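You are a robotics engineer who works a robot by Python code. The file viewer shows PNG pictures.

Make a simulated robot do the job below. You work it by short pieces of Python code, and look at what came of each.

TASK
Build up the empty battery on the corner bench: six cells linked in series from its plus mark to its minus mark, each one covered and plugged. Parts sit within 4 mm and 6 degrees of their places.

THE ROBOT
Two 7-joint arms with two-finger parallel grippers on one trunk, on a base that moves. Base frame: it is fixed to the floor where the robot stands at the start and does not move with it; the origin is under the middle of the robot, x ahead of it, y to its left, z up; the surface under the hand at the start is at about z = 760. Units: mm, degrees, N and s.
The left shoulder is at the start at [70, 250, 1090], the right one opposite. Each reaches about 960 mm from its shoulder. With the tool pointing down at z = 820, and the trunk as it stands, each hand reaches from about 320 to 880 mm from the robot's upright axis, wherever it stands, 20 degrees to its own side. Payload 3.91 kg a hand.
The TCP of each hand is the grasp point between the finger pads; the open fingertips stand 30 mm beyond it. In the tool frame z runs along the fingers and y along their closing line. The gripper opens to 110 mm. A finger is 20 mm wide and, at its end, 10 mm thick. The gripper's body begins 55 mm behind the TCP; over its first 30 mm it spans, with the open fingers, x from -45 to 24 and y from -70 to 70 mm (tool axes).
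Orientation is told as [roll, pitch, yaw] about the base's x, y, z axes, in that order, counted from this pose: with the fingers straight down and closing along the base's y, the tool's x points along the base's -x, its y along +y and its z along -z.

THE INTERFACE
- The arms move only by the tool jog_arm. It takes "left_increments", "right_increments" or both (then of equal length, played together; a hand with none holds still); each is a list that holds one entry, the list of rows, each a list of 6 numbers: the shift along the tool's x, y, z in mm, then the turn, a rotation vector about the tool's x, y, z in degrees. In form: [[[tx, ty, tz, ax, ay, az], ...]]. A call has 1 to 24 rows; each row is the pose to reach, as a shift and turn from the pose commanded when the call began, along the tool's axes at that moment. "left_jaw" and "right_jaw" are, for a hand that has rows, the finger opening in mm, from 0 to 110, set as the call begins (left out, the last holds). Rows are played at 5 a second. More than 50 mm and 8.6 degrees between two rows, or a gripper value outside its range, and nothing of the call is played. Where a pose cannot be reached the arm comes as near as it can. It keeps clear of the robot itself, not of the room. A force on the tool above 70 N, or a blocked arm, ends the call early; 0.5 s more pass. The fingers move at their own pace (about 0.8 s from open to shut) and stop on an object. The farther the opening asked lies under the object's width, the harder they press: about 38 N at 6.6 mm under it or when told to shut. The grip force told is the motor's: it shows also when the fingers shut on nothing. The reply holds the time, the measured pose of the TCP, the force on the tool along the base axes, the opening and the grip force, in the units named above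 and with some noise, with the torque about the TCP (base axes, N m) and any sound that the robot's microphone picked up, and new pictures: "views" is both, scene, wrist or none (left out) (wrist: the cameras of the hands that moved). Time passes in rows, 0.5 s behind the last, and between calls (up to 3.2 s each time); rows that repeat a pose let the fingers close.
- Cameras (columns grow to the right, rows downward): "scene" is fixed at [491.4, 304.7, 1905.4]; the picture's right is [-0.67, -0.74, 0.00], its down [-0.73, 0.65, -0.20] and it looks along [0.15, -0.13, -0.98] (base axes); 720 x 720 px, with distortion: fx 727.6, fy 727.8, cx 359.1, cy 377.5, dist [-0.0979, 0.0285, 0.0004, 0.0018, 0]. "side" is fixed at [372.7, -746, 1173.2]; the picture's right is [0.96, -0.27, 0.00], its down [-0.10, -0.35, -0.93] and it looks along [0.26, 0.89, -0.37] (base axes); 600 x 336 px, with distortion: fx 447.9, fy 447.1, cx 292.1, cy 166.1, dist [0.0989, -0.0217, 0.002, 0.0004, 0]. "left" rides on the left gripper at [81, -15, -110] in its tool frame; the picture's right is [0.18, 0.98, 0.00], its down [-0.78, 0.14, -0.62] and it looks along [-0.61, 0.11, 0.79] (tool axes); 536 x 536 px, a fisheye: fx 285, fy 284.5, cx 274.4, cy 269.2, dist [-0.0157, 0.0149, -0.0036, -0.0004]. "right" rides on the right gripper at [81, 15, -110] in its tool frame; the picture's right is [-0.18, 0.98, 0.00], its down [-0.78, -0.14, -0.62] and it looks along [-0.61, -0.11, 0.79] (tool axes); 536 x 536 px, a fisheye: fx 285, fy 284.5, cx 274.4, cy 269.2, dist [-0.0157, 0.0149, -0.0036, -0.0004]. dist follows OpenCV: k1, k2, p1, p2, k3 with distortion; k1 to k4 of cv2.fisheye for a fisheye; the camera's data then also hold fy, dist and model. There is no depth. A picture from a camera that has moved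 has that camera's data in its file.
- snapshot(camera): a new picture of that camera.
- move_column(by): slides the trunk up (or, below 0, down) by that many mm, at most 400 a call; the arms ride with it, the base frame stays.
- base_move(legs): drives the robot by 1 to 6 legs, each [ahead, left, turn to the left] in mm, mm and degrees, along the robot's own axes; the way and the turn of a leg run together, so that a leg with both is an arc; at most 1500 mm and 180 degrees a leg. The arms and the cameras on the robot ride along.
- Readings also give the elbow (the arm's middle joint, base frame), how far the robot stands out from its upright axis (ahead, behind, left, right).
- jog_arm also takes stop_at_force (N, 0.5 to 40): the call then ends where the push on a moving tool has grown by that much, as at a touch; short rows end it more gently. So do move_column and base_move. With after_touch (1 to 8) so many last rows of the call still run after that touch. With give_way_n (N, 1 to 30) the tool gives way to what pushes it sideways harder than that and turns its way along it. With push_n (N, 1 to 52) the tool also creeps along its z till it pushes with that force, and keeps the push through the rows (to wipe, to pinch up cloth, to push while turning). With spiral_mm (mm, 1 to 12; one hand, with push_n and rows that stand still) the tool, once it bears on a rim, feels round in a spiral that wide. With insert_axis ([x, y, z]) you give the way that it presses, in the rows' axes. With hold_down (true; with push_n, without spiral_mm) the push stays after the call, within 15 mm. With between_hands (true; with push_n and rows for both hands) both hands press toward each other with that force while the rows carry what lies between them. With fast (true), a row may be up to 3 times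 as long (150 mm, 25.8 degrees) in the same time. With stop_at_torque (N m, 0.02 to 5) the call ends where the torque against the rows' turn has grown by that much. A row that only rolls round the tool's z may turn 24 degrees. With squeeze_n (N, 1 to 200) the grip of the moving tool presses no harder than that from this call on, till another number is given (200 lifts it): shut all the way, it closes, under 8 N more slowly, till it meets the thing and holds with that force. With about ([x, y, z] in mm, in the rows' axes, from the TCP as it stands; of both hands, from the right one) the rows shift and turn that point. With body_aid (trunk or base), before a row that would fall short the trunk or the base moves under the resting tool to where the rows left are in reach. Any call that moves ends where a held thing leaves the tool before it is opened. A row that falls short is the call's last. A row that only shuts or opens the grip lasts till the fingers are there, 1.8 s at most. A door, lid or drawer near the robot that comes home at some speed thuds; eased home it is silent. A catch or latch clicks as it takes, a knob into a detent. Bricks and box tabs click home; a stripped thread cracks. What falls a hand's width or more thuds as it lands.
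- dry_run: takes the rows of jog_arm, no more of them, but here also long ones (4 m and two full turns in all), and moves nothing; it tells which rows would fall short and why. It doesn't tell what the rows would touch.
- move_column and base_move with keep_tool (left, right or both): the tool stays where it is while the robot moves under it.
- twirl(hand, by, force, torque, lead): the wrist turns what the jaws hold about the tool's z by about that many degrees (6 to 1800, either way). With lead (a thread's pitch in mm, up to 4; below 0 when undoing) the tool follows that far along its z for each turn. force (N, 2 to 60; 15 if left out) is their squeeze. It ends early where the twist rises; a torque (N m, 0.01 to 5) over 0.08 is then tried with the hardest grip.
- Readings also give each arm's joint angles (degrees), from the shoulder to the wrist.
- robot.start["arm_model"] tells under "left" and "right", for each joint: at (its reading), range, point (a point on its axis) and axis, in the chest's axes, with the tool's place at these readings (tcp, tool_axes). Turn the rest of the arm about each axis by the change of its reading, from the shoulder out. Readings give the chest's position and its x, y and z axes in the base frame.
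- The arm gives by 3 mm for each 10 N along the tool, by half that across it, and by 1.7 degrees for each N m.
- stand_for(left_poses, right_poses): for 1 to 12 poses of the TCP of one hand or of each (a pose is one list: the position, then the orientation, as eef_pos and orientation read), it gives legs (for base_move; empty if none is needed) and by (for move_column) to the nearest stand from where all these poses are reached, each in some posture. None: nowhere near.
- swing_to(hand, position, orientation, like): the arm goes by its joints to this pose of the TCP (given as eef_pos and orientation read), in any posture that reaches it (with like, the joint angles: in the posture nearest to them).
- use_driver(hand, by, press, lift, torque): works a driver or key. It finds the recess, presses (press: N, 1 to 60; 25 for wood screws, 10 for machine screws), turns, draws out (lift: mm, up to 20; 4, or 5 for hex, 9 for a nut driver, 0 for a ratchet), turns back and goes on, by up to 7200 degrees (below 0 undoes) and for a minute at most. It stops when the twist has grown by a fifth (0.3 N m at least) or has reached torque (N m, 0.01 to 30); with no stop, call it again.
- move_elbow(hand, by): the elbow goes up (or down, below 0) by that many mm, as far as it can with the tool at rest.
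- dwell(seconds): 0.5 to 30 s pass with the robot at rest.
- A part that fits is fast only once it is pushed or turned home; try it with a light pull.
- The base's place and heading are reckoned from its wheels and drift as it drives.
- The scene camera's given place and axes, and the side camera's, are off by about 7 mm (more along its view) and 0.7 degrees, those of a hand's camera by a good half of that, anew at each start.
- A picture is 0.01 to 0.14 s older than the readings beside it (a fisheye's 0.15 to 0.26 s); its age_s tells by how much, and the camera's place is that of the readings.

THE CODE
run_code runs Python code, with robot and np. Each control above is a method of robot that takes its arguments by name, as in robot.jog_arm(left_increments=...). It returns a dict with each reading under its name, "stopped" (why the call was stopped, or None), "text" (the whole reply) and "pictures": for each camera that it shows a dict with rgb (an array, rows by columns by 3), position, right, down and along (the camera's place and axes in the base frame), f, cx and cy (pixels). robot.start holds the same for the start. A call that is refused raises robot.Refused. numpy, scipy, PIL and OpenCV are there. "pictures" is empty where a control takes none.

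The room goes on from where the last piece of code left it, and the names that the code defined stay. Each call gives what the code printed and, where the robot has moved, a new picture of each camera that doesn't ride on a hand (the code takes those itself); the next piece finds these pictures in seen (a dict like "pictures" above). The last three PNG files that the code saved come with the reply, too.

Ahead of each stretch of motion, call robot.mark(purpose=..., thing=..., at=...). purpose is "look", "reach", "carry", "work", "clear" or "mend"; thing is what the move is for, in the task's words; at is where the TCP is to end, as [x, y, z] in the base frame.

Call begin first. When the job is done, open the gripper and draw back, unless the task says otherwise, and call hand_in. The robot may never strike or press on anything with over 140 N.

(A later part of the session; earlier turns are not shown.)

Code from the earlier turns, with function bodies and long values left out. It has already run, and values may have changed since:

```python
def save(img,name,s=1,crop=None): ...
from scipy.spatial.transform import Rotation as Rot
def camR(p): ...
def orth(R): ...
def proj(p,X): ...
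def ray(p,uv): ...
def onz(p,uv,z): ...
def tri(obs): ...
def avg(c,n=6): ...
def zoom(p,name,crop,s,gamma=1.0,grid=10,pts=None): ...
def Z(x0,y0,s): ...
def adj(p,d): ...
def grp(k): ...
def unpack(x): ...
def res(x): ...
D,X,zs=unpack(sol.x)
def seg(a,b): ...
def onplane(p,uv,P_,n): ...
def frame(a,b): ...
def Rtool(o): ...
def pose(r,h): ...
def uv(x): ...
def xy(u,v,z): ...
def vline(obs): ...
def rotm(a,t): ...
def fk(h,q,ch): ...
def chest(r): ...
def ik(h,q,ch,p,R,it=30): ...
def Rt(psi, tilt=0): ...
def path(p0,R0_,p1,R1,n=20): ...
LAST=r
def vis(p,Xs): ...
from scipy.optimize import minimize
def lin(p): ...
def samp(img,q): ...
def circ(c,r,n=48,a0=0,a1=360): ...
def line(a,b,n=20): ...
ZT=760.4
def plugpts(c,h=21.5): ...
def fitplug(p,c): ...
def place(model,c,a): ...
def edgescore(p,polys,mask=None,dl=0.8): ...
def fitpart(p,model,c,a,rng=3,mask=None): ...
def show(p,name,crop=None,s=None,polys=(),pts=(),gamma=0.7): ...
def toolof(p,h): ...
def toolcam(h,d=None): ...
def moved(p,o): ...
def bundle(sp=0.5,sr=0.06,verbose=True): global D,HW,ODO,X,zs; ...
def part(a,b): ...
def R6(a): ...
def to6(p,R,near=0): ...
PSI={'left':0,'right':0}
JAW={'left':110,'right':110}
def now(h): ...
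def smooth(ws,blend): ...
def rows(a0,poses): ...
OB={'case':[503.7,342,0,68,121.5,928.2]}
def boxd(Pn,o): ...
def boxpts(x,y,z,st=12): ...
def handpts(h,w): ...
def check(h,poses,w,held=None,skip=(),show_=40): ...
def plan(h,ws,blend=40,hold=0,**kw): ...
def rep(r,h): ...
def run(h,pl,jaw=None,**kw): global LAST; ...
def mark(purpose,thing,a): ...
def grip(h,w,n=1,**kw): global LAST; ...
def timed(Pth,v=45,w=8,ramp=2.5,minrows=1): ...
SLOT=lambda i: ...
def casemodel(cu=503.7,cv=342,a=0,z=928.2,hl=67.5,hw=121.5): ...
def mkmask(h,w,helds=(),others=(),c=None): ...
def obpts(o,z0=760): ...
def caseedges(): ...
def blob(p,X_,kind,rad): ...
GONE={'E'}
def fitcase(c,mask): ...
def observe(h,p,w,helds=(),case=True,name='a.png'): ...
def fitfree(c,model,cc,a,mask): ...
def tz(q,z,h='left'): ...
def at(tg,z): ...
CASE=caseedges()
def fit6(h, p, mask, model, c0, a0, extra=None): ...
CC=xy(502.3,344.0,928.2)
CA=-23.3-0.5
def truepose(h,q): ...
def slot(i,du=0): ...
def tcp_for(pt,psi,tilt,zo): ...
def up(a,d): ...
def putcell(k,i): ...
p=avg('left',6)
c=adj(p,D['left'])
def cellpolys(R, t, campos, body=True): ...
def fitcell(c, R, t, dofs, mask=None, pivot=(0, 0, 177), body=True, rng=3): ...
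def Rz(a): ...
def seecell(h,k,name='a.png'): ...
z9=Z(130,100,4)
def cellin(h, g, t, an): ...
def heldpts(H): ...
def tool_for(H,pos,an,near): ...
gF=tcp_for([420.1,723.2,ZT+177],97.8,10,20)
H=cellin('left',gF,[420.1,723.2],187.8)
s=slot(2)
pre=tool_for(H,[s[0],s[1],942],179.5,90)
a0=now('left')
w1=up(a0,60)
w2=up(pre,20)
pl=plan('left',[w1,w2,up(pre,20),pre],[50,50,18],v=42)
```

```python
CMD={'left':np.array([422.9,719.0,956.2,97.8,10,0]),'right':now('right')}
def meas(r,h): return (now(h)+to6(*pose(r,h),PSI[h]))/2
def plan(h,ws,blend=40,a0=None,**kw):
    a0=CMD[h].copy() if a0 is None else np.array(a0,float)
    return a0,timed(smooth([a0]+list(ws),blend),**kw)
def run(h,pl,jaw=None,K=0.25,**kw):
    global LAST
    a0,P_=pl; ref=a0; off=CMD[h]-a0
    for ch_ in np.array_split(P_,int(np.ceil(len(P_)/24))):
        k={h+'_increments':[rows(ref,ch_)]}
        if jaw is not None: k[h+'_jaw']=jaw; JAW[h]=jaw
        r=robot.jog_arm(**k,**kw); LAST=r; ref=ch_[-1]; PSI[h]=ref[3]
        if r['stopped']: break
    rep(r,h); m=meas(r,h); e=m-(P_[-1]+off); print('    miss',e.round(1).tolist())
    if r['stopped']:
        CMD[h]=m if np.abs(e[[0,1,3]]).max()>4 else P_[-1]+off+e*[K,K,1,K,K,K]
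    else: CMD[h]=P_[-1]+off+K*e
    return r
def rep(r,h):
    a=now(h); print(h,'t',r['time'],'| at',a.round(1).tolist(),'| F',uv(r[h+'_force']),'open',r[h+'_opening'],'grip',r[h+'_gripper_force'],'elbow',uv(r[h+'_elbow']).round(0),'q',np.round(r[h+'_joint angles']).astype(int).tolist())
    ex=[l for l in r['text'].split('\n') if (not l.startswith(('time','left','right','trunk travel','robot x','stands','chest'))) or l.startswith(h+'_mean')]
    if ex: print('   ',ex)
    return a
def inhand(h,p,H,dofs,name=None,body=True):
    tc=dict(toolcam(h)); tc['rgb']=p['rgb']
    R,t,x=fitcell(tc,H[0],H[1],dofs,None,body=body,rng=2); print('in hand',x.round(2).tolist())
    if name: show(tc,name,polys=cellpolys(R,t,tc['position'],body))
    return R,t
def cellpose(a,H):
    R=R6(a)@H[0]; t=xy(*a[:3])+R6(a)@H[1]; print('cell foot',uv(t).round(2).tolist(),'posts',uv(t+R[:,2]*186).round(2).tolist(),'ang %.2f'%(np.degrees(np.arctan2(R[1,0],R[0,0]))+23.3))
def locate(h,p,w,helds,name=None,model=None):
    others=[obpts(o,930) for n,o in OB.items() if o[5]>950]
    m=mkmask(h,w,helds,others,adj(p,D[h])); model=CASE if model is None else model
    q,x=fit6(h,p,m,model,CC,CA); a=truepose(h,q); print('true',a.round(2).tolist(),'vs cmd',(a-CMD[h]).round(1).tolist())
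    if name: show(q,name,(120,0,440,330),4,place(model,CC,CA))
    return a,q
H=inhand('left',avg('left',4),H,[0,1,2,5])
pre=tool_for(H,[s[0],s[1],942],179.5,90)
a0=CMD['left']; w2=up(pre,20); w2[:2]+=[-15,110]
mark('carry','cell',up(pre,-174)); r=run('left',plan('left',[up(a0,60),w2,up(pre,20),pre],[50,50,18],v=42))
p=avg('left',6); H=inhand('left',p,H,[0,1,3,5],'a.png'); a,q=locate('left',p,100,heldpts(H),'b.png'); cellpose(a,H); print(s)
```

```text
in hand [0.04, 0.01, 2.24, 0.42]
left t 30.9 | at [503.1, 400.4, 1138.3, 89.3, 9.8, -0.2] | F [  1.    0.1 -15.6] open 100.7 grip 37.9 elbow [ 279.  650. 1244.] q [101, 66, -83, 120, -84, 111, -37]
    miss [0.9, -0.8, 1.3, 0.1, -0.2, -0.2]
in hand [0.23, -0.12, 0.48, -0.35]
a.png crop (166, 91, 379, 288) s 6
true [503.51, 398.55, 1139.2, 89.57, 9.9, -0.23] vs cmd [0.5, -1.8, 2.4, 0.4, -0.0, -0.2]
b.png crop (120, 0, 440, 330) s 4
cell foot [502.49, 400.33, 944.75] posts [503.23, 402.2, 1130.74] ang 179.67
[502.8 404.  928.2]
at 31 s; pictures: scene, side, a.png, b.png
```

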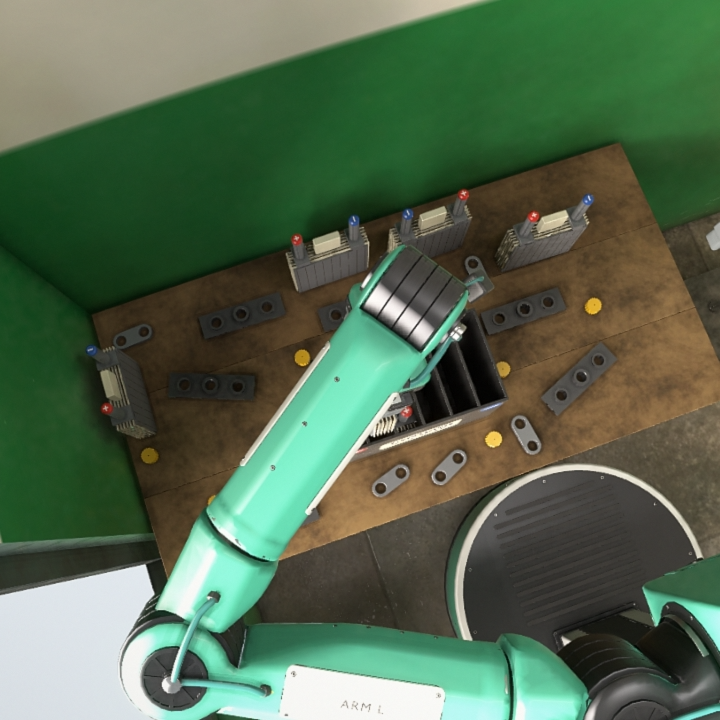

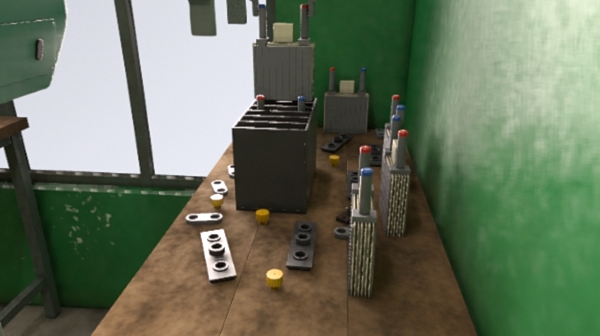

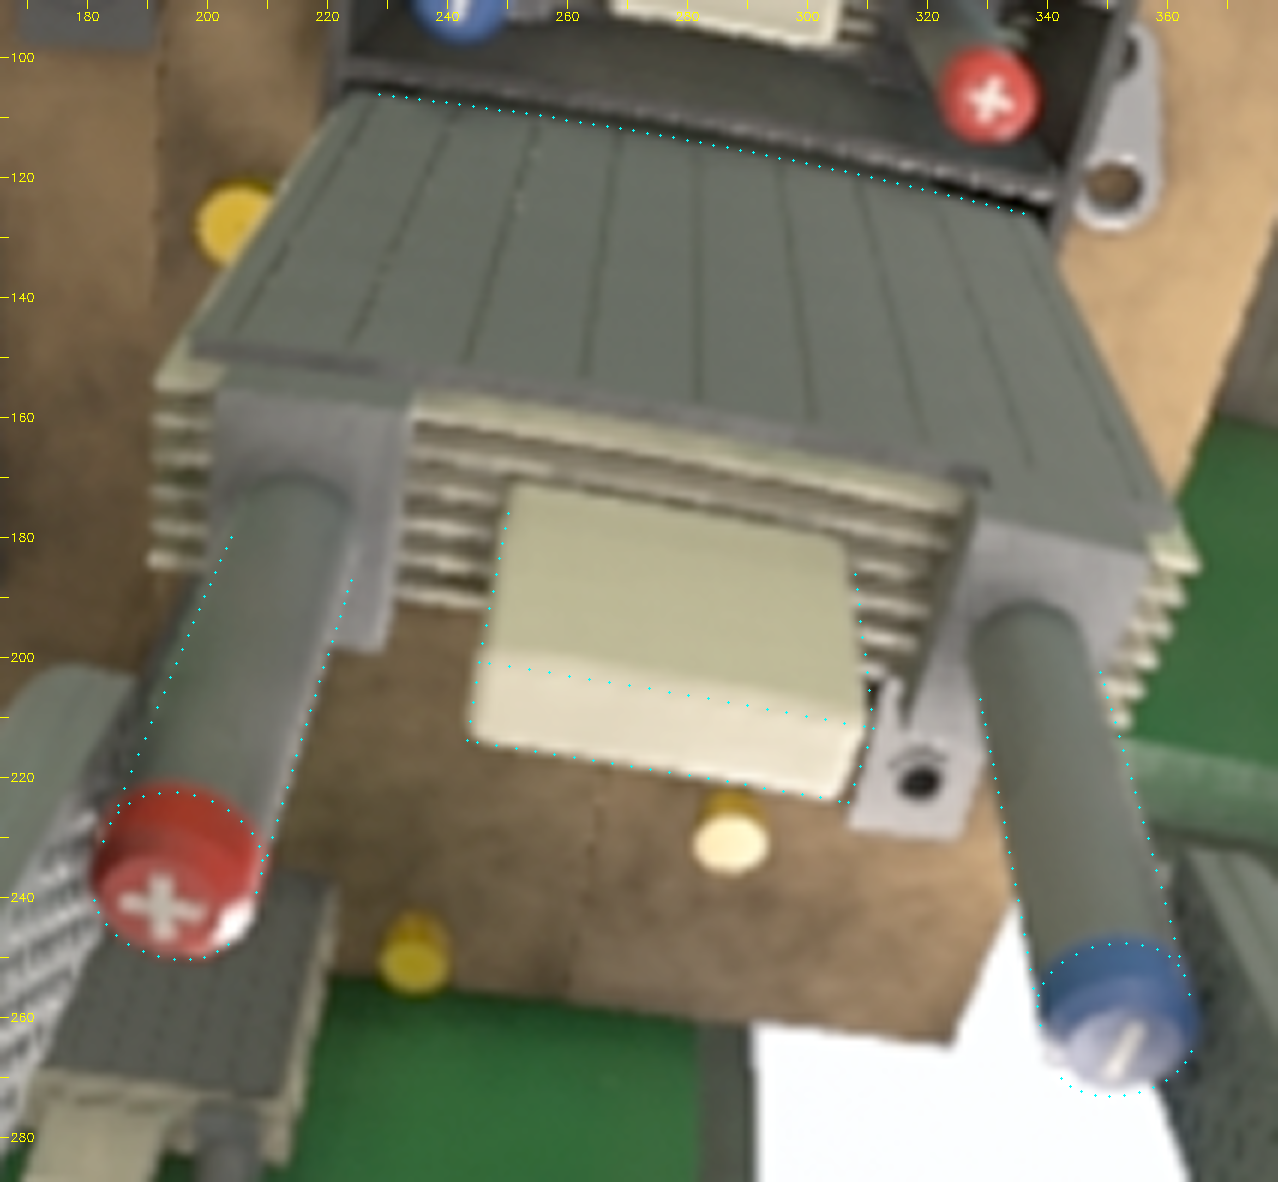

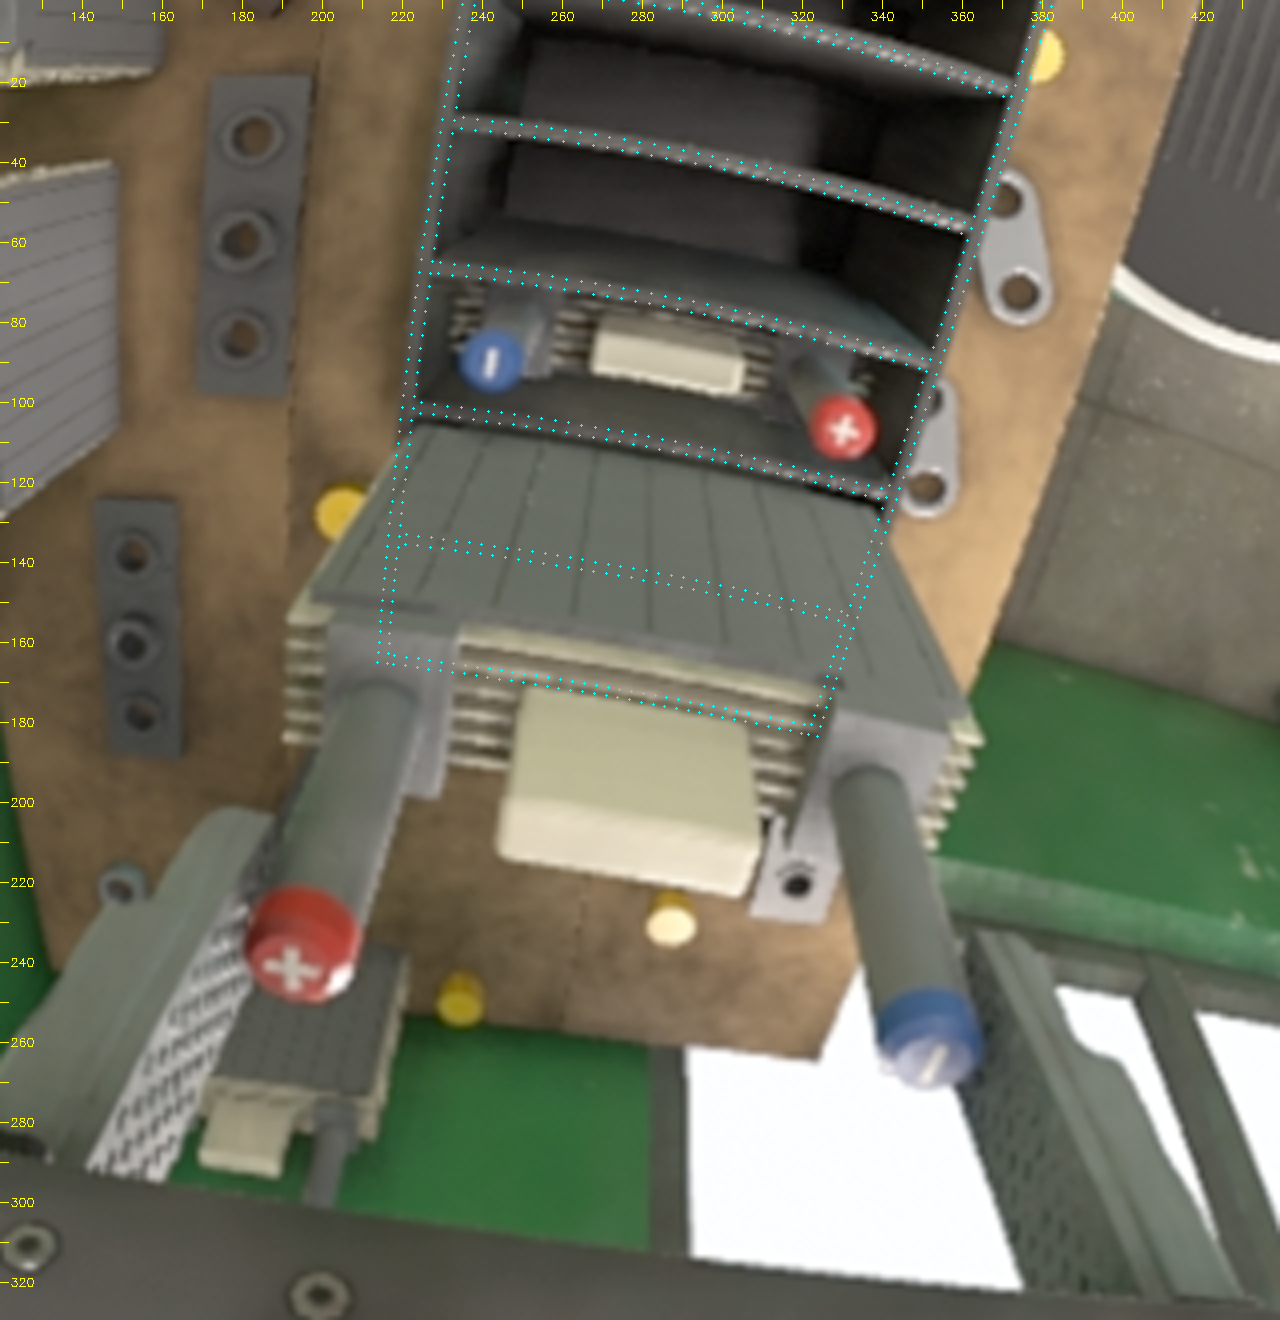

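```python
def insert(h,H,i,an,a,near,foot=None):
    s=slot(i); CMD[h]=a.copy(); tg=tool_for(H,[s[0],s[1],928.2],an,near); tg[5]=(tg[5]+a[5])/2
    tg[:3]+=np.array([s[0],s[1],928.2])-uv(xy(*tg[:3])+R6(tg)@H[1])
    r=run(h,plan(h,[up(tg,6),up(tg,-12)],3,v=5,ramp=1),K=0,stop_at_force=5)
    if r['stopped']: return None
    r=run(h,plan(h,[up(tg,-152)],v=24,ramp=2),K=0)
    return tg
def land(h,H,i,an,near,name='a.png'):
    s=slot(i); p=avg(h,6); H2=inhand(h,p,H,[0,1,3],None,False); a,q=locate(h,p,100,heldpts(H),name); cellpose(a,H); cellpose(a,H2); print(s); return a,H2
tg=insert('left',H,2,179.5,a,90)
if tg is not None: a,H2=land('left',H,2,179.5,90)
```

```text
left t 32.7 | at [503.4, 401.3, 1109.8, 89.0, 10.3, 0.0] | F [ -0.3  -1.1 -13.9] open 100.7 grip 38.4 elbow [ 277.  654. 1235.] q [98, 67, -84, 121, -87, 108, -37]
    miss [0.5, 0.8, -1.2, -0.4, -0.2, 0.1]
left t 34.6 | at [503.7, 401.2, 968.7, 88.9, 10.4, 0.0] | F [ -0.5  -0.2 -14.3] open 100.7 grip 38.3 elbow [ 272.  655. 1190.] q [88, 67, -94, 122, -100, 94, -35]
    miss [1.1, 0.6, -1.9, -0.5, -0.0, 0.2]
in hand [-0.01, 0.4, -0.07]
true [505.03, 405.41, 970.5, 88.69, 10.14, -0.13] vs cmd [1.6, 5.2, -0.1, -0.7, -0.3, -0.0]
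a.png crop (120, 0, 440, 330) s 4
cell foot [504.39, 408.02, 776.06] posts [504.82, 409.1, 962.05] ang 178.78
cell foot [504.4, 407.84, 776.06] posts [504.83, 408.68, 962.05] ang 178.78
[502.8 404.  928.2]
at 35 s; pictures: scene, side, a.png
```

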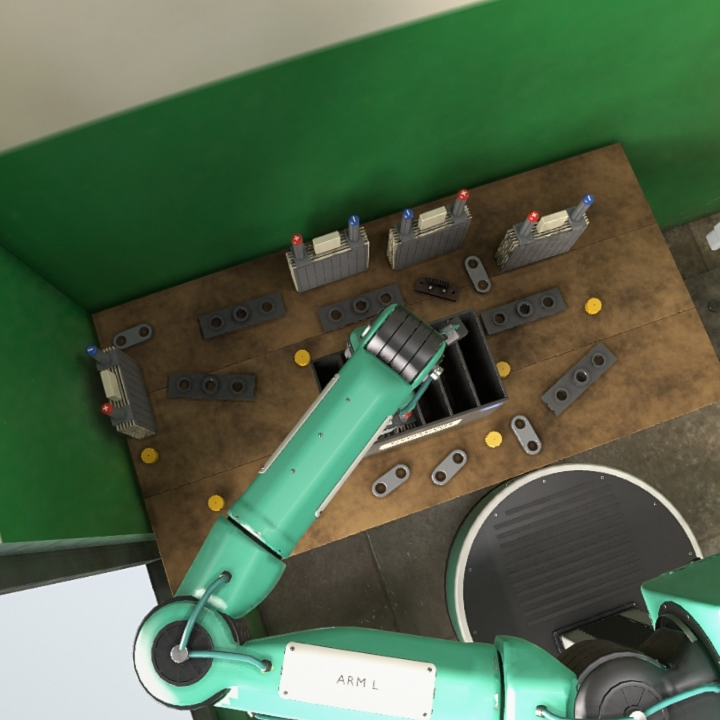

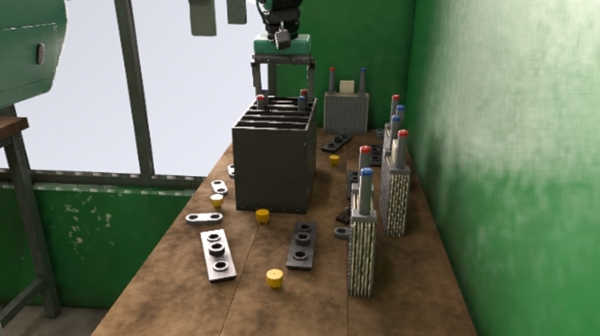

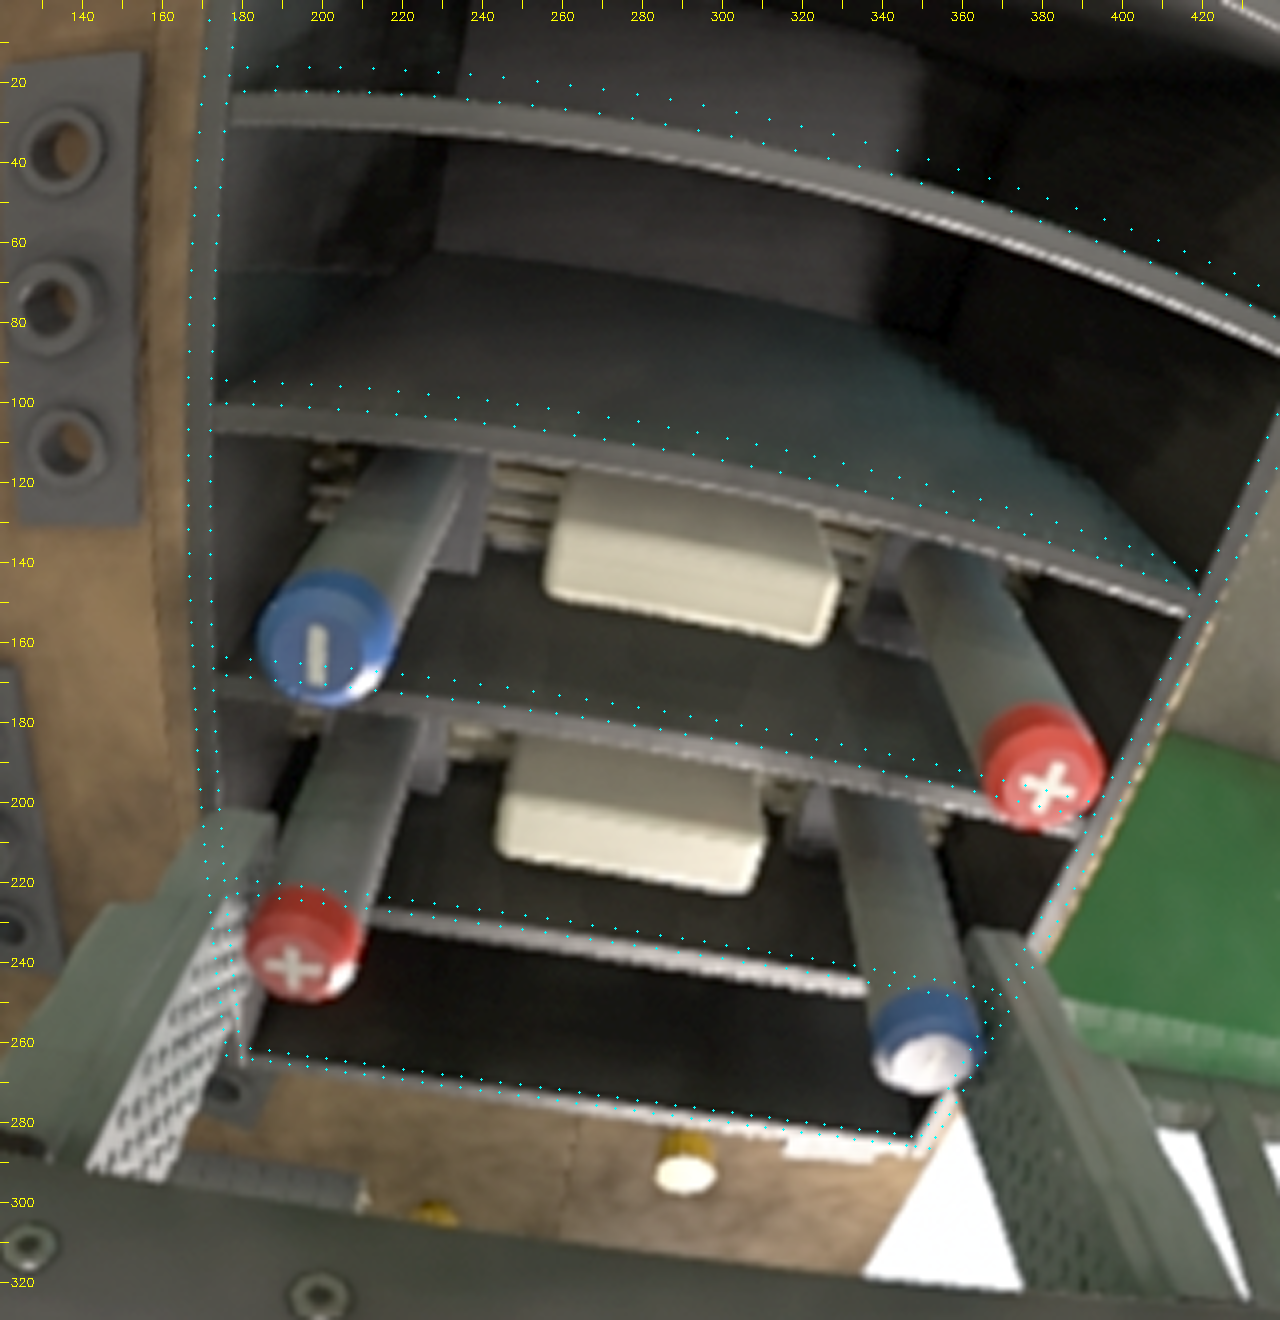

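```python
def camat(h,a,p):
    tc=toolcam(h); q=dict(tc); R=R6(a); q['position']=xy(*a[:3])+R@tc['position']
    for k in('right','down','along'): q[k]=R@tc[k]
    q['rgb']=p['rgb']; q['F']=lin(p); return q
class Scorer:
    def __init__(s,p,polys,mask,dl=0.8):
        s.P=np.concatenate(polys); s.T=np.concatenate([np.gradient(P_,axis=0) for P_ in polys]); s.T/=np.linalg.norm(s.T,axis=1)[:,None]
        s.L=np.log(lin(p)+15); s.mask=mask; s.dl=dl; s.keep=None
    def fix(s,c):
        k=samp(s.mask,proj(c,s.P))>.99 if s.mask is not None else np.ones(len(s.P),bool); s.P=s.P[k]; s.T=s.T[k]
    def __call__(s,c):
        q=proj(c,s.P); t=proj(c,s.P+s.T*.2)-q; t/=np.linalg.norm(t,axis=1)[:,None]+1e-9; n=t[:,::-1]*[1,-1]
        return np.sqrt(np.linalg.norm(samp(s.L,q+s.dl*n)-samp(s.L,q-s.dl*n),axis=1)+0.02).sum()
def locate(h,p,w,helds,name=None,model=None,crop=(120,0,440,330)):
    m_=meas(LAST,h); a0=(m_+CMD[h])/2; c=camat(h,a0,p)
    others=[obpts(o,930) for n,o in OB.items() if o[5]>950]
    mask=mkmask(h,w,helds,others,c); polys=place(CASE if model is None else model,CC,CA)
    S=Scorer(p,polys,mask); S.fix(c)
    f=lambda x:-S(camat(h,a0+x,p))+0.5*((x[4:6]/0.15)**2).sum()+0.5*(x[2]/1.2)**2
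    g=np.arange(-3,3.1,.75); cand=sorted((f(np.array([i,j,k,0,0,0.])),i,j,k) for i in g for j in g for k in(-1.5,0,1.5))
    out=[]; st=[]
    for b in cand:
        x=np.array([*b[1:],0,0,0.])
        if any(np.abs(x-y)[:2].max()<1.6 for y in st): continue
        st.append(x)
        for it in range(2): s_=minimize(f,x,method='Nelder-Mead',options=dict(initial_simplex=x+np.r_[np.zeros((1,6)),np.diag([.5,.5,.8,.3,.15,.15])],xatol=.02,fatol=.01,maxfev=600)); x=s_.x
        out.append((s_.fun,x))
        if len(st)==3: break
    out.sort(key=lambda t:t[0]); a=a0+out[0][1]; q=camat(h,a,p)
    print('true',a.round(2).tolist(),'vs cmd',(a-CMD[h]).round(1).tolist(),'scores',[round(o[0],1) for o in out])
    if name: show(q,name,crop,4,polys)
    return a,q
a,H2=land('left',H,2,179.5,90)
p=avg('left',6); q=camat('left',a,p); z10=Z(120,0,4); print('cell 3 posts',uv(onz(q,[z10(317,655),z10(1045,787)],954.3)),slot(3))
```

```text
in hand [-0.02, 0.4, -0.06]
true [505.06, 401.8, 971.28, 88.64, 10.61, -0.09] vs cmd [1.6, 1.5, 0.7, -0.8, 0.1, 0.0] scores [np.float64(-234.7), np.float64(-218.8), np.float64(-212.2)]
a.png crop (120, 0, 440, 330) s 4
cell foot [504.6, 405.99, 776.86] posts [504.86, 405.56, 962.86] ang 178.72
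cell foot [504.61, 405.78, 776.86] posts [504.87, 405.15, 962.86] ang 178.72
[502.8 404.  928.2]
cell 3 posts [[546.2 363.2 954.3]
 [460.7 364.9 954.3]] [502.5 364.  928.2]
at 35 s; pictures: a.png
```

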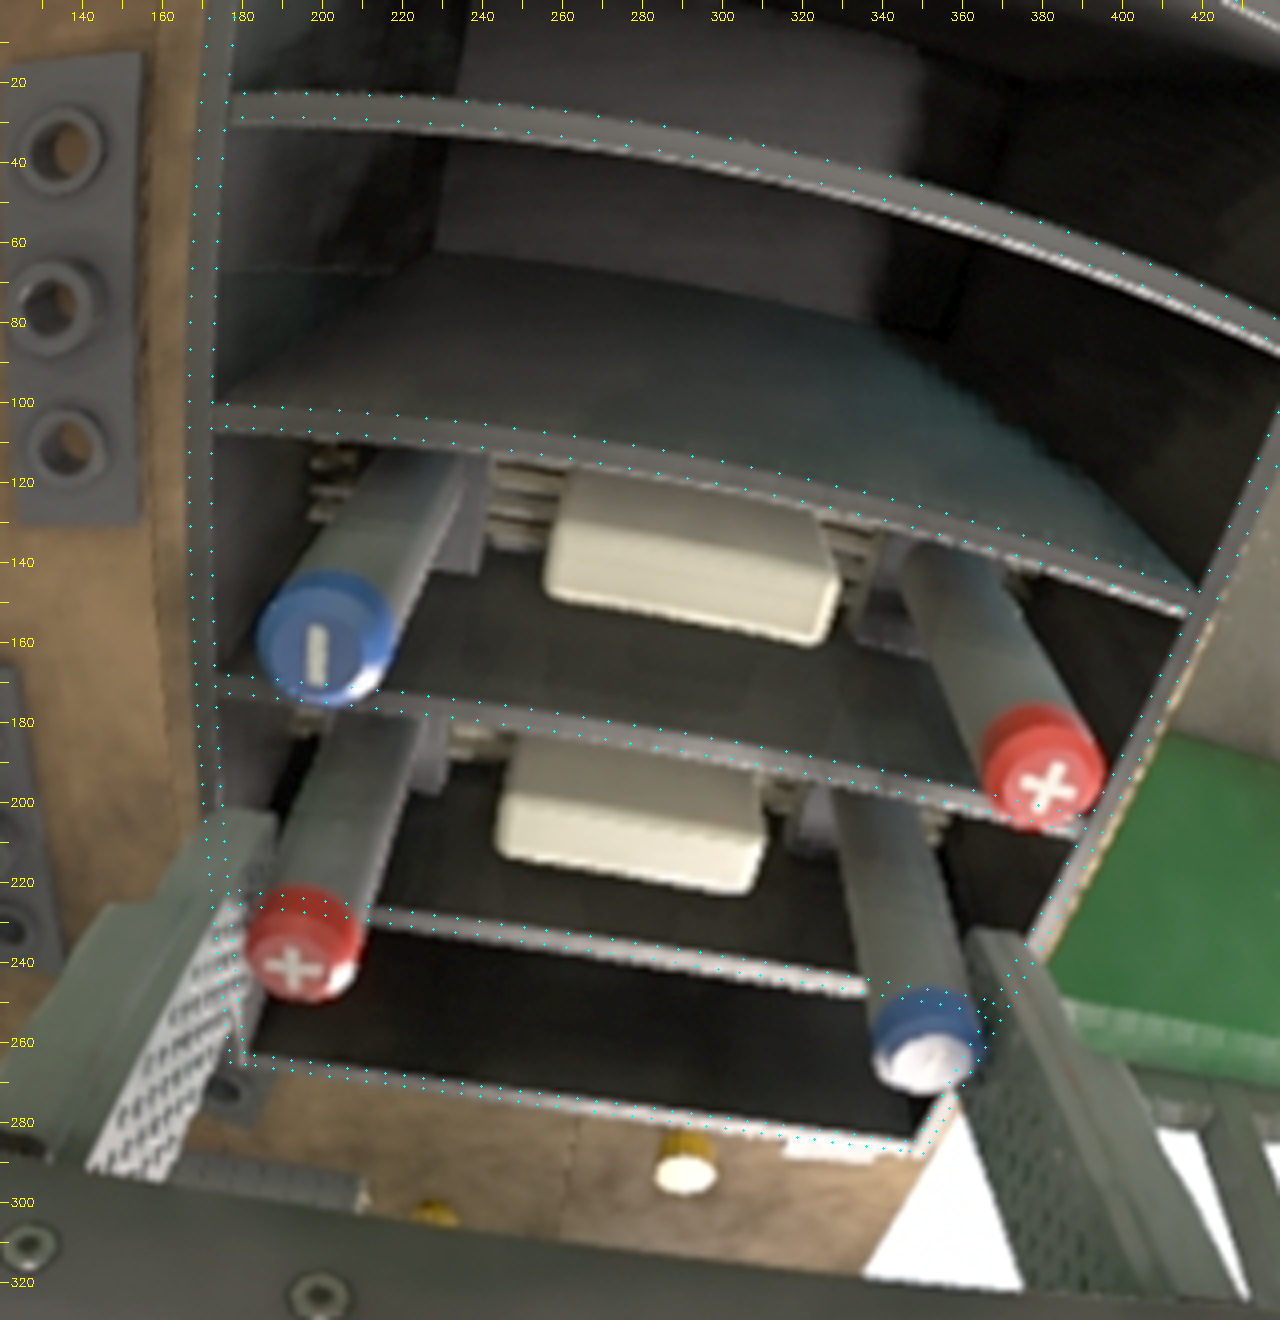

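```python
def setdown(h,H,i,an,a,near):
    s=slot(i); CMD[h]=a.copy(); tg=tool_for(H,[s[0],s[1],768.4],an,near); tg[5]=a[5]; tg[4]=(tg[4]+a[4])/2
    tg[:2]+=s[:2]-uv(xy(*tg[:3])+R6(tg)@(H[1]+H[0][:,2]*60))[:2]
    r=run(h,plan(h,[up(tg,4),up(tg,-6)],2,v=2.5,ramp=1),K=0,stop_at_force=9)
    p=avg(h,6); a,q=locate(h,p,100,heldpts(H),'a.png'); cellpose(a,H); print(s); CMD[h]=a.copy(); return r
r=setdown('left',H2,2,179.5,a,90)
```

```text
left t 36.3 | at [502.8, 401.0, 963.1, 89.7, 10.4, 0.0] | F [ -0.   -0.4 -11.9] open 100.7 grip 37.9 elbow [ 270.  661. 1190.] q [87, 68, -94, 122, -101, 93, -34]
    ["stopped in row 6 (left hand): the force on the tool changed by as much as was asked; the commanded pose now lies on the row's line, as far along as the tool got"]
    miss [-1.3, 0.0, 6.6, 0.3, -0.1, 0.1]
true [503.25, 401.99, 963.42, 89.5, 10.43, -0.12] vs cmd [0.0, 1.5, -0.0, 0.1, -0.1, -0.0] scores [np.float64(-232.8), np.float64(-227.8), np.float64(-218.1)]
a.png crop (120, 0, 440, 330) s 4
cell foot [502.62, 405.36, 768.99] posts [503.0, 405.3, 954.99] ang 179.59
[502.8 404.  928.2]
at 36 s; pictures: scene, side, a.png
```

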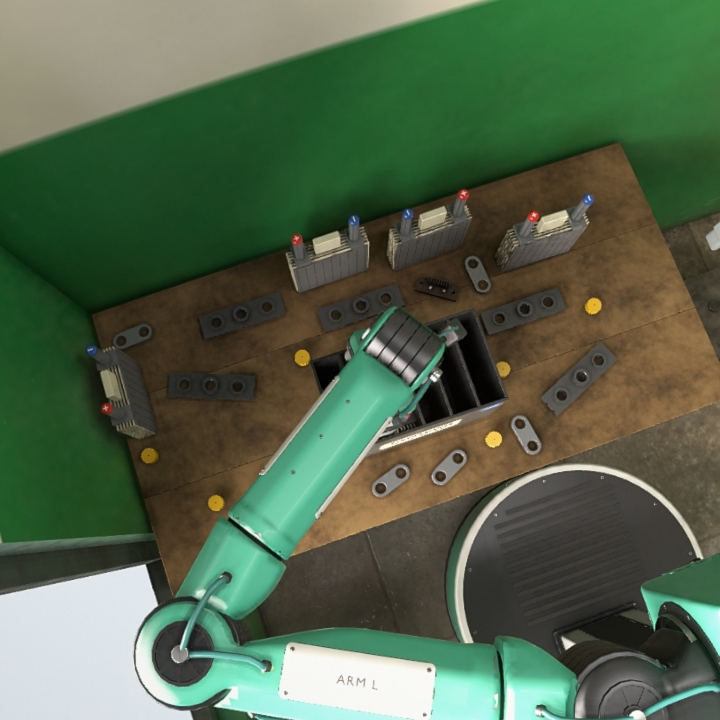

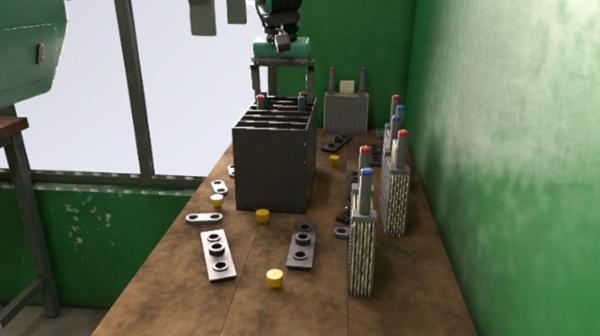

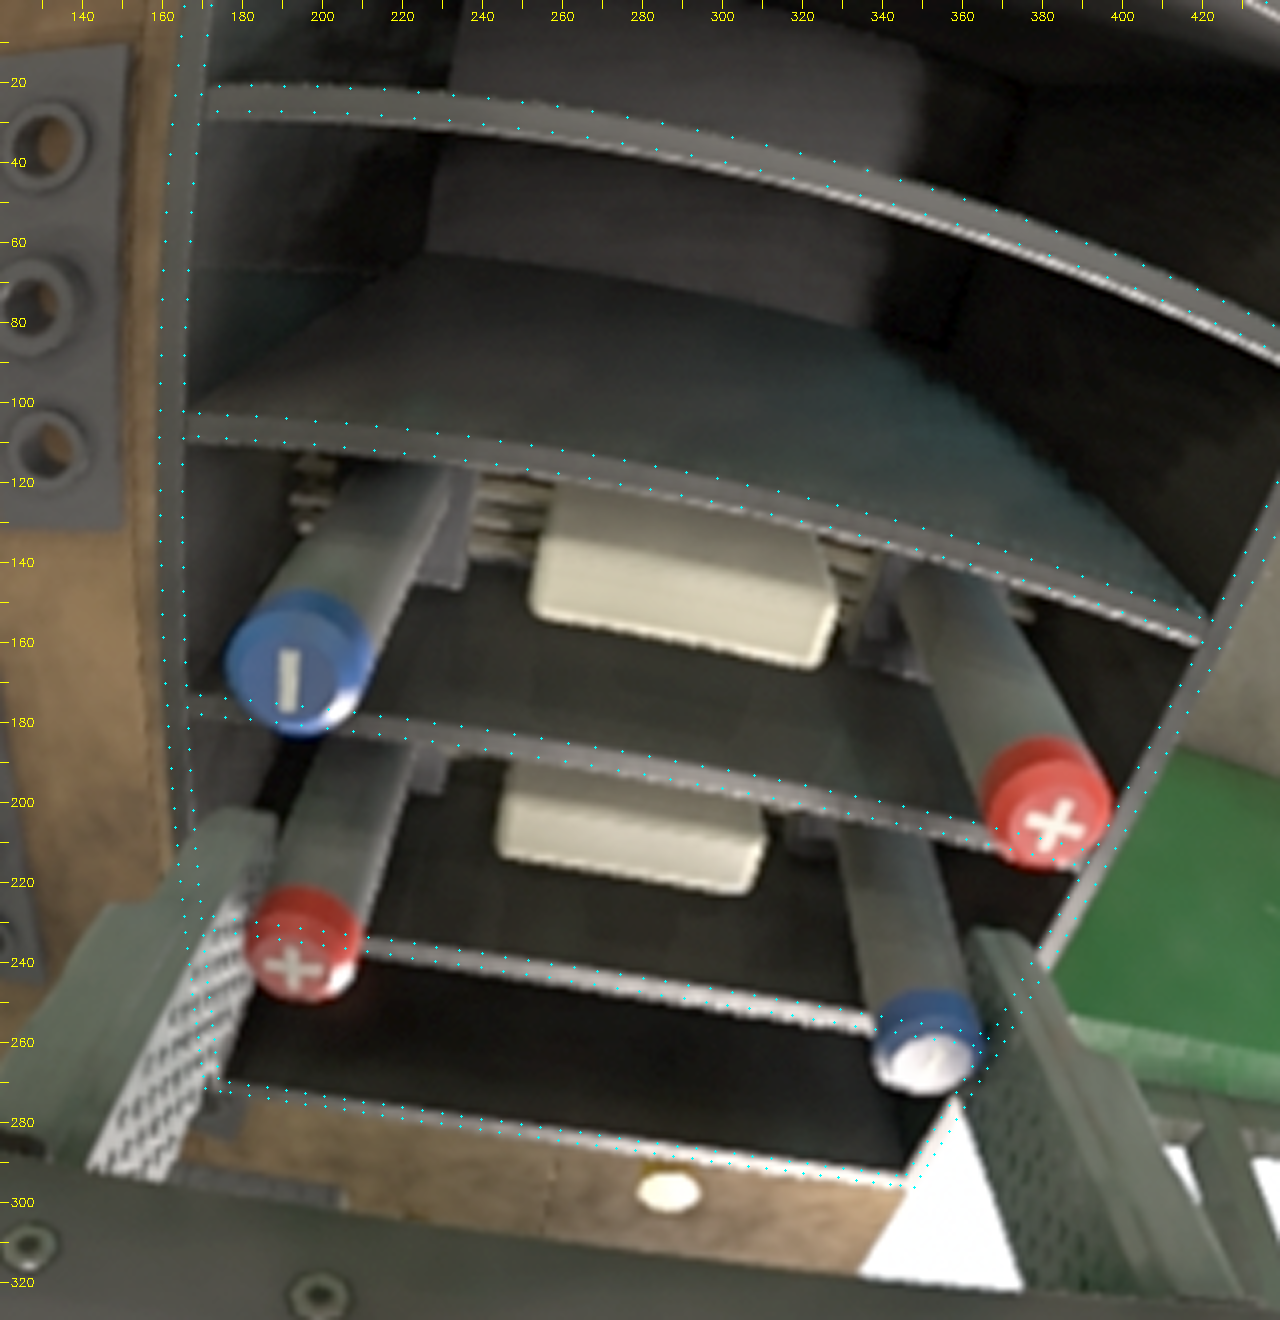

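```python
putcell('F',2)
m,an=part('Dr','Db'); m=uv(m); gD=tcp_for([m[0],m[1],ZT+177],89.6,13,20)
a0=CMD['left']; pl=plan('left',[up(a0,55),up(gD,75),up(gD,45)],[30,25])
b=check('left',np.r_[pl[1][2:],[gD]],110)
if min(d for k,d in b.items() if k[0]!='fing')>8:
    mark('clear','cell',up(a0,55)); r=grip('left',110)
    mark('reach','cell',gD); r=run('left',pl)
    t,an=seecell('left','D'); print(now('left')-CMD['left'],uv(X['Dr']),uv(X['Db']))
```

```text
left 13 rows; ik err 0.0 q end [  86.   68.  -94.   64. -101.   82.  -92.] j6 max 98 j7 -93..-41 elbow [ 272.  658. 1187.]
  near: {'fing/Dp': 4, 'body/left': 14, 'wrist/left': 25, 'fing/left': 29, 'elbow/left': 35, 'fing/Fp': 36}
left t 37.8 | at [502.4, 402.5, 962.7, 89.8, 10.4, -0.1] | F [ 0.4  0.1 -0.4] open 109.7 grip 0.1 elbow [ 272.  656. 1189.] q [87, 68, -94, 122, -101, 93, -35]
    ['left_mean force: [-0.06, -0.12, -1.8]']
left t 41.2 | at [634.0, 742.5, 1001.9, 89.9, 12.8, 0.3] | F [ 0.3  0.  -0.1] open 109.7 grip 0.0 elbow [ 260.  663. 1199.] q [87, 69, -89, 66, -103, 87, -92]
    miss [-3.0, -0.6, -0.0, 0.3, -0.2, 0.3]
D at [635.9, 747.47, 762.59] ang -0.05 shift [-2.1, -0.04, 0.41, 2.19]
a.png crop (182, 74, 363, 236) s 7
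[-3.2 -0.3 -0.   0.3 -0.1  0.2] [595.2 747.8 943.4] [680.8 747.2 943.4]
at 41 s; pictures: scene, side, a.png
```

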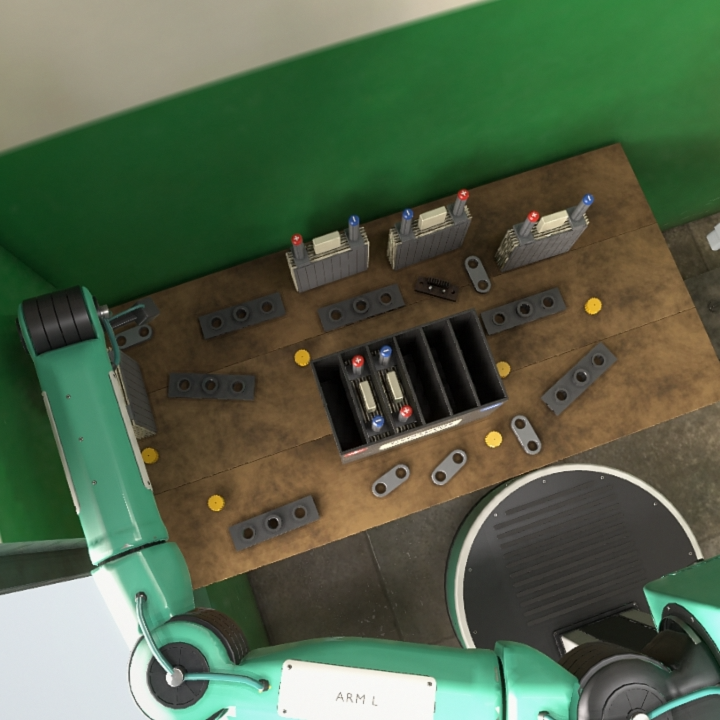

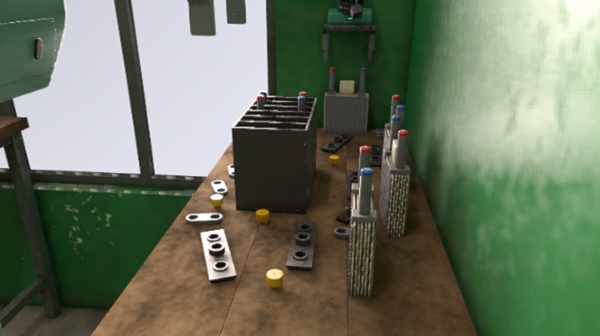

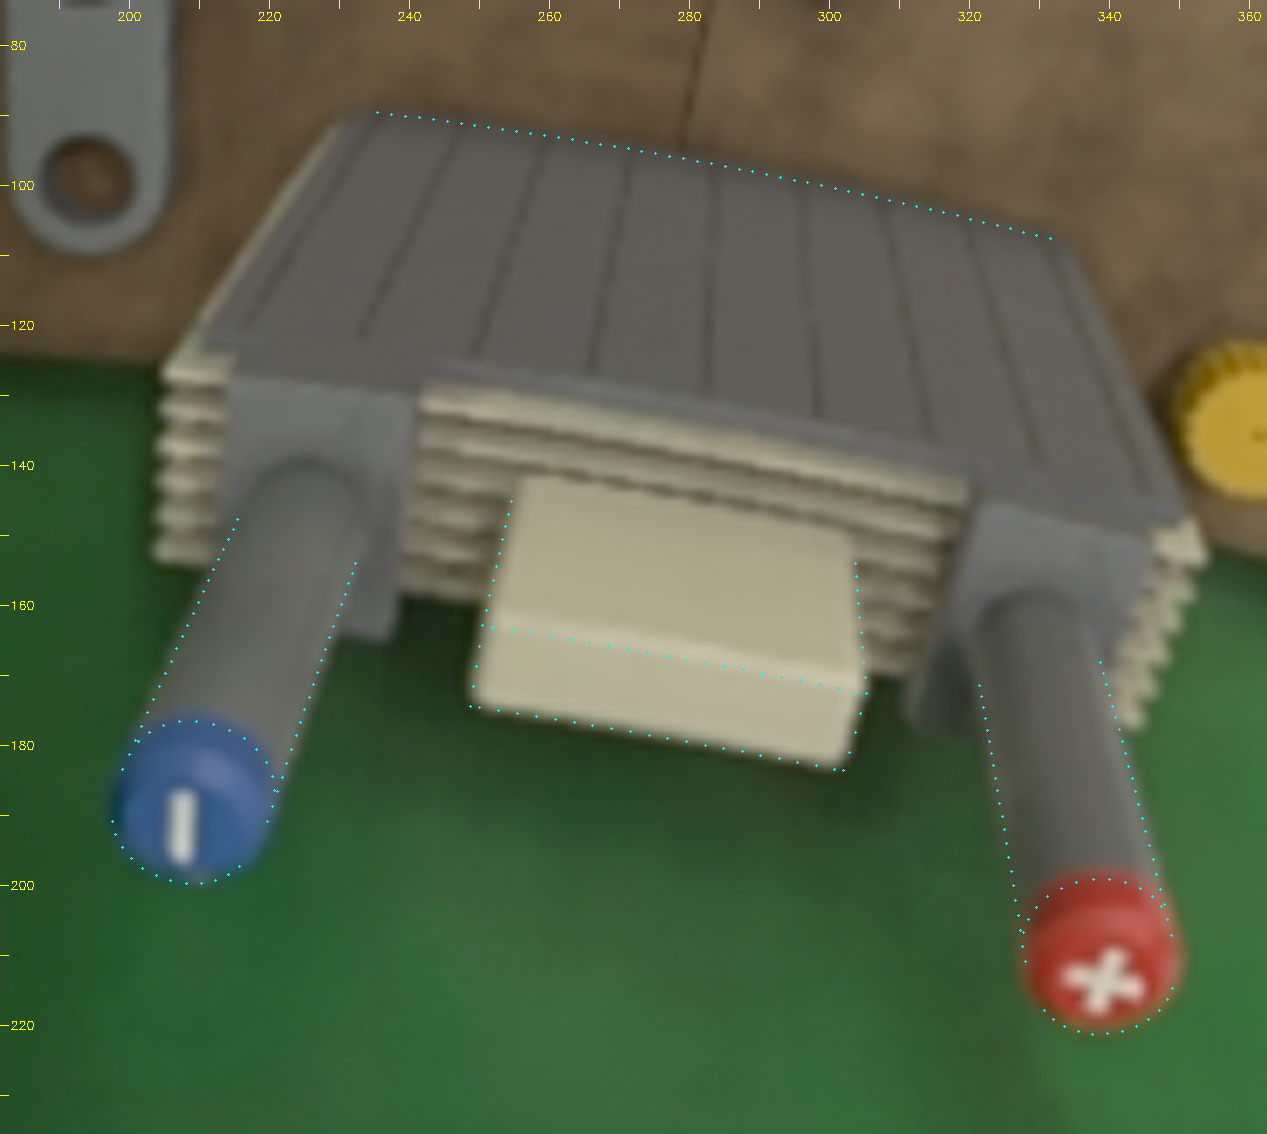

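```python
a0=now('left'); gD=tcp_for([634.8,747.2,ZT+177],89.9,13,20)
r=run('left',plan('left',[gD],a0=a0,ramp=2)); r=grip('left',0)
H=cellin('left',gD,[634.8,747.2],-0.1); H=inhand('left',avg('left',4),H,[0,1,2,5])
s=slot(1); pre=tool_for(H,[s[0],s[1]+.5,942],-0.5,90)
a0=CMD['left']; w1=up(a0,60); w1[1]-=8; w2=up(pre,20); w2[:2]+=[35,110]
pl=plan('left',[w1,w2,up(pre,20),pre],[50,50,18],v=42)
b=check('left',pl[1],100,np.concatenate(heldpts(H)),skip=('D','Dp'))
print(robot.dry_run(left_increments=[rows(*pl)])['text'])
```

```text
left t 42.8 | at [636.3, 744.4, 958.5, 89.8, 13.0, -0.2] | F [-0.5  0.2 -0.7] open 109.7 grip 0.1 elbow [ 267.  659. 1187.] q [83, 68, -89, 65, -103, 83, -92]
    miss [-2.0, 0.7, 0.9, 0.2, -0.1, 0.1]
left t 43.8 | at [636.0, 742.6, 957.8, 89.8, 13.3, -0.1] | F [0.7 1.2 2. ] open 100.5 grip 38.6 elbow [ 267.  659. 1187.] q [83, 68, -89, 65, -103, 83, -91]
    ['left_mean force: [1.16, 0.09, 1.14]']
in hand [-0.04, -0.11, 0.18, 0.21]
left 14 rows; ik err 0.0 q end [ 99.  69. -82. 118. -88. 113. -43.] j6 max 115 j7 -92..-43 elbow [ 260.  663. 1235.]
  near: {'held/table': 8, 'held/case': 14, 'body/left': 15, 'held/Fp': 16, 'held/left': 26, 'wrist/left': 26, 'fing/left': 30, 'elbow/left': 33}
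every row is in reach
at 44 s; pictures: scene, side
```

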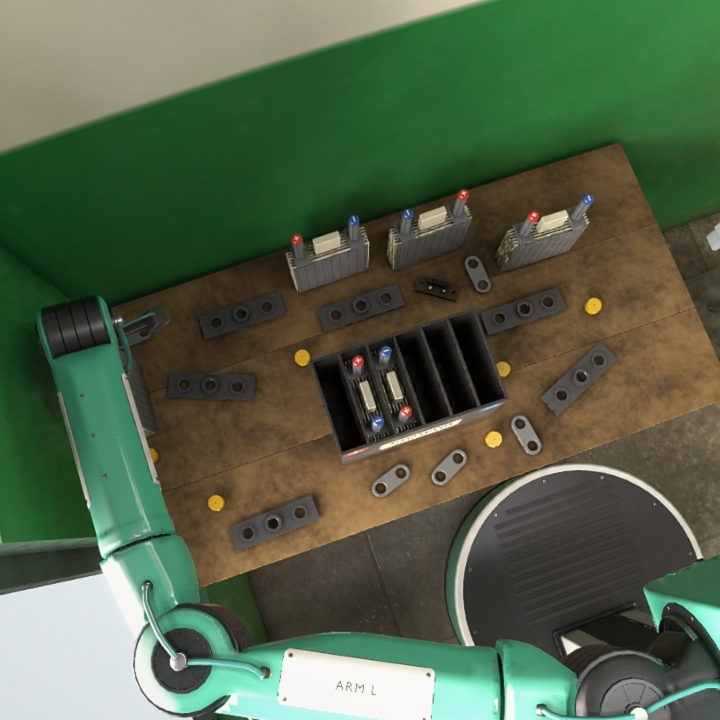

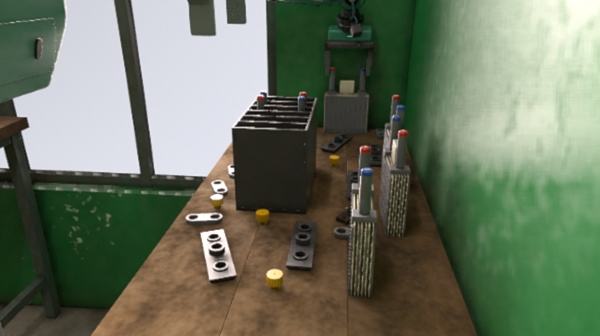

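```python
mark('carry','cell',up(pre,-174)); r=run('left',pl)
p=avg('left',6); H=inhand('left',p,H,[0,1,3,5],'a.png'); a,q=locate('left',p,100,heldpts(H),'b.png'); cellpose(a,H); print(s)
```

```text
left t 47.0 | at [501.0, 440.4, 1138.0, 89.7, 13.0, 0.0] | F [ -0.5   0.6 -14.2] open 100.5 grip 38.2 elbow [ 256.  664. 1240.] q [104, 70, -86, 119, -86, 112, -42]
    miss [-2.3, -1.1, -0.4, 0.4, -0.1, 0.0]
in hand [-0.18, 0.14, -1.39, -0.43]
a.png crop (167, 80, 377, 285) s 6
true [502.04, 436.1, 1137.28, 89.4, 12.94, 0.02] vs cmd [-0.6, -3.7, -0.9, 0.0, -0.0, 0.0] scores [np.float64(-213.6), np.float64(-210.6), np.float64(-188.2)]
b.png crop (120, 0, 440, 330) s 4
cell foot [501.88, 436.13, 941.02] posts [501.87, 440.83, 1126.96] ang -0.82
[503.2 444.  928.2]
at 47 s; pictures: scene, side, a.png, b.png
```

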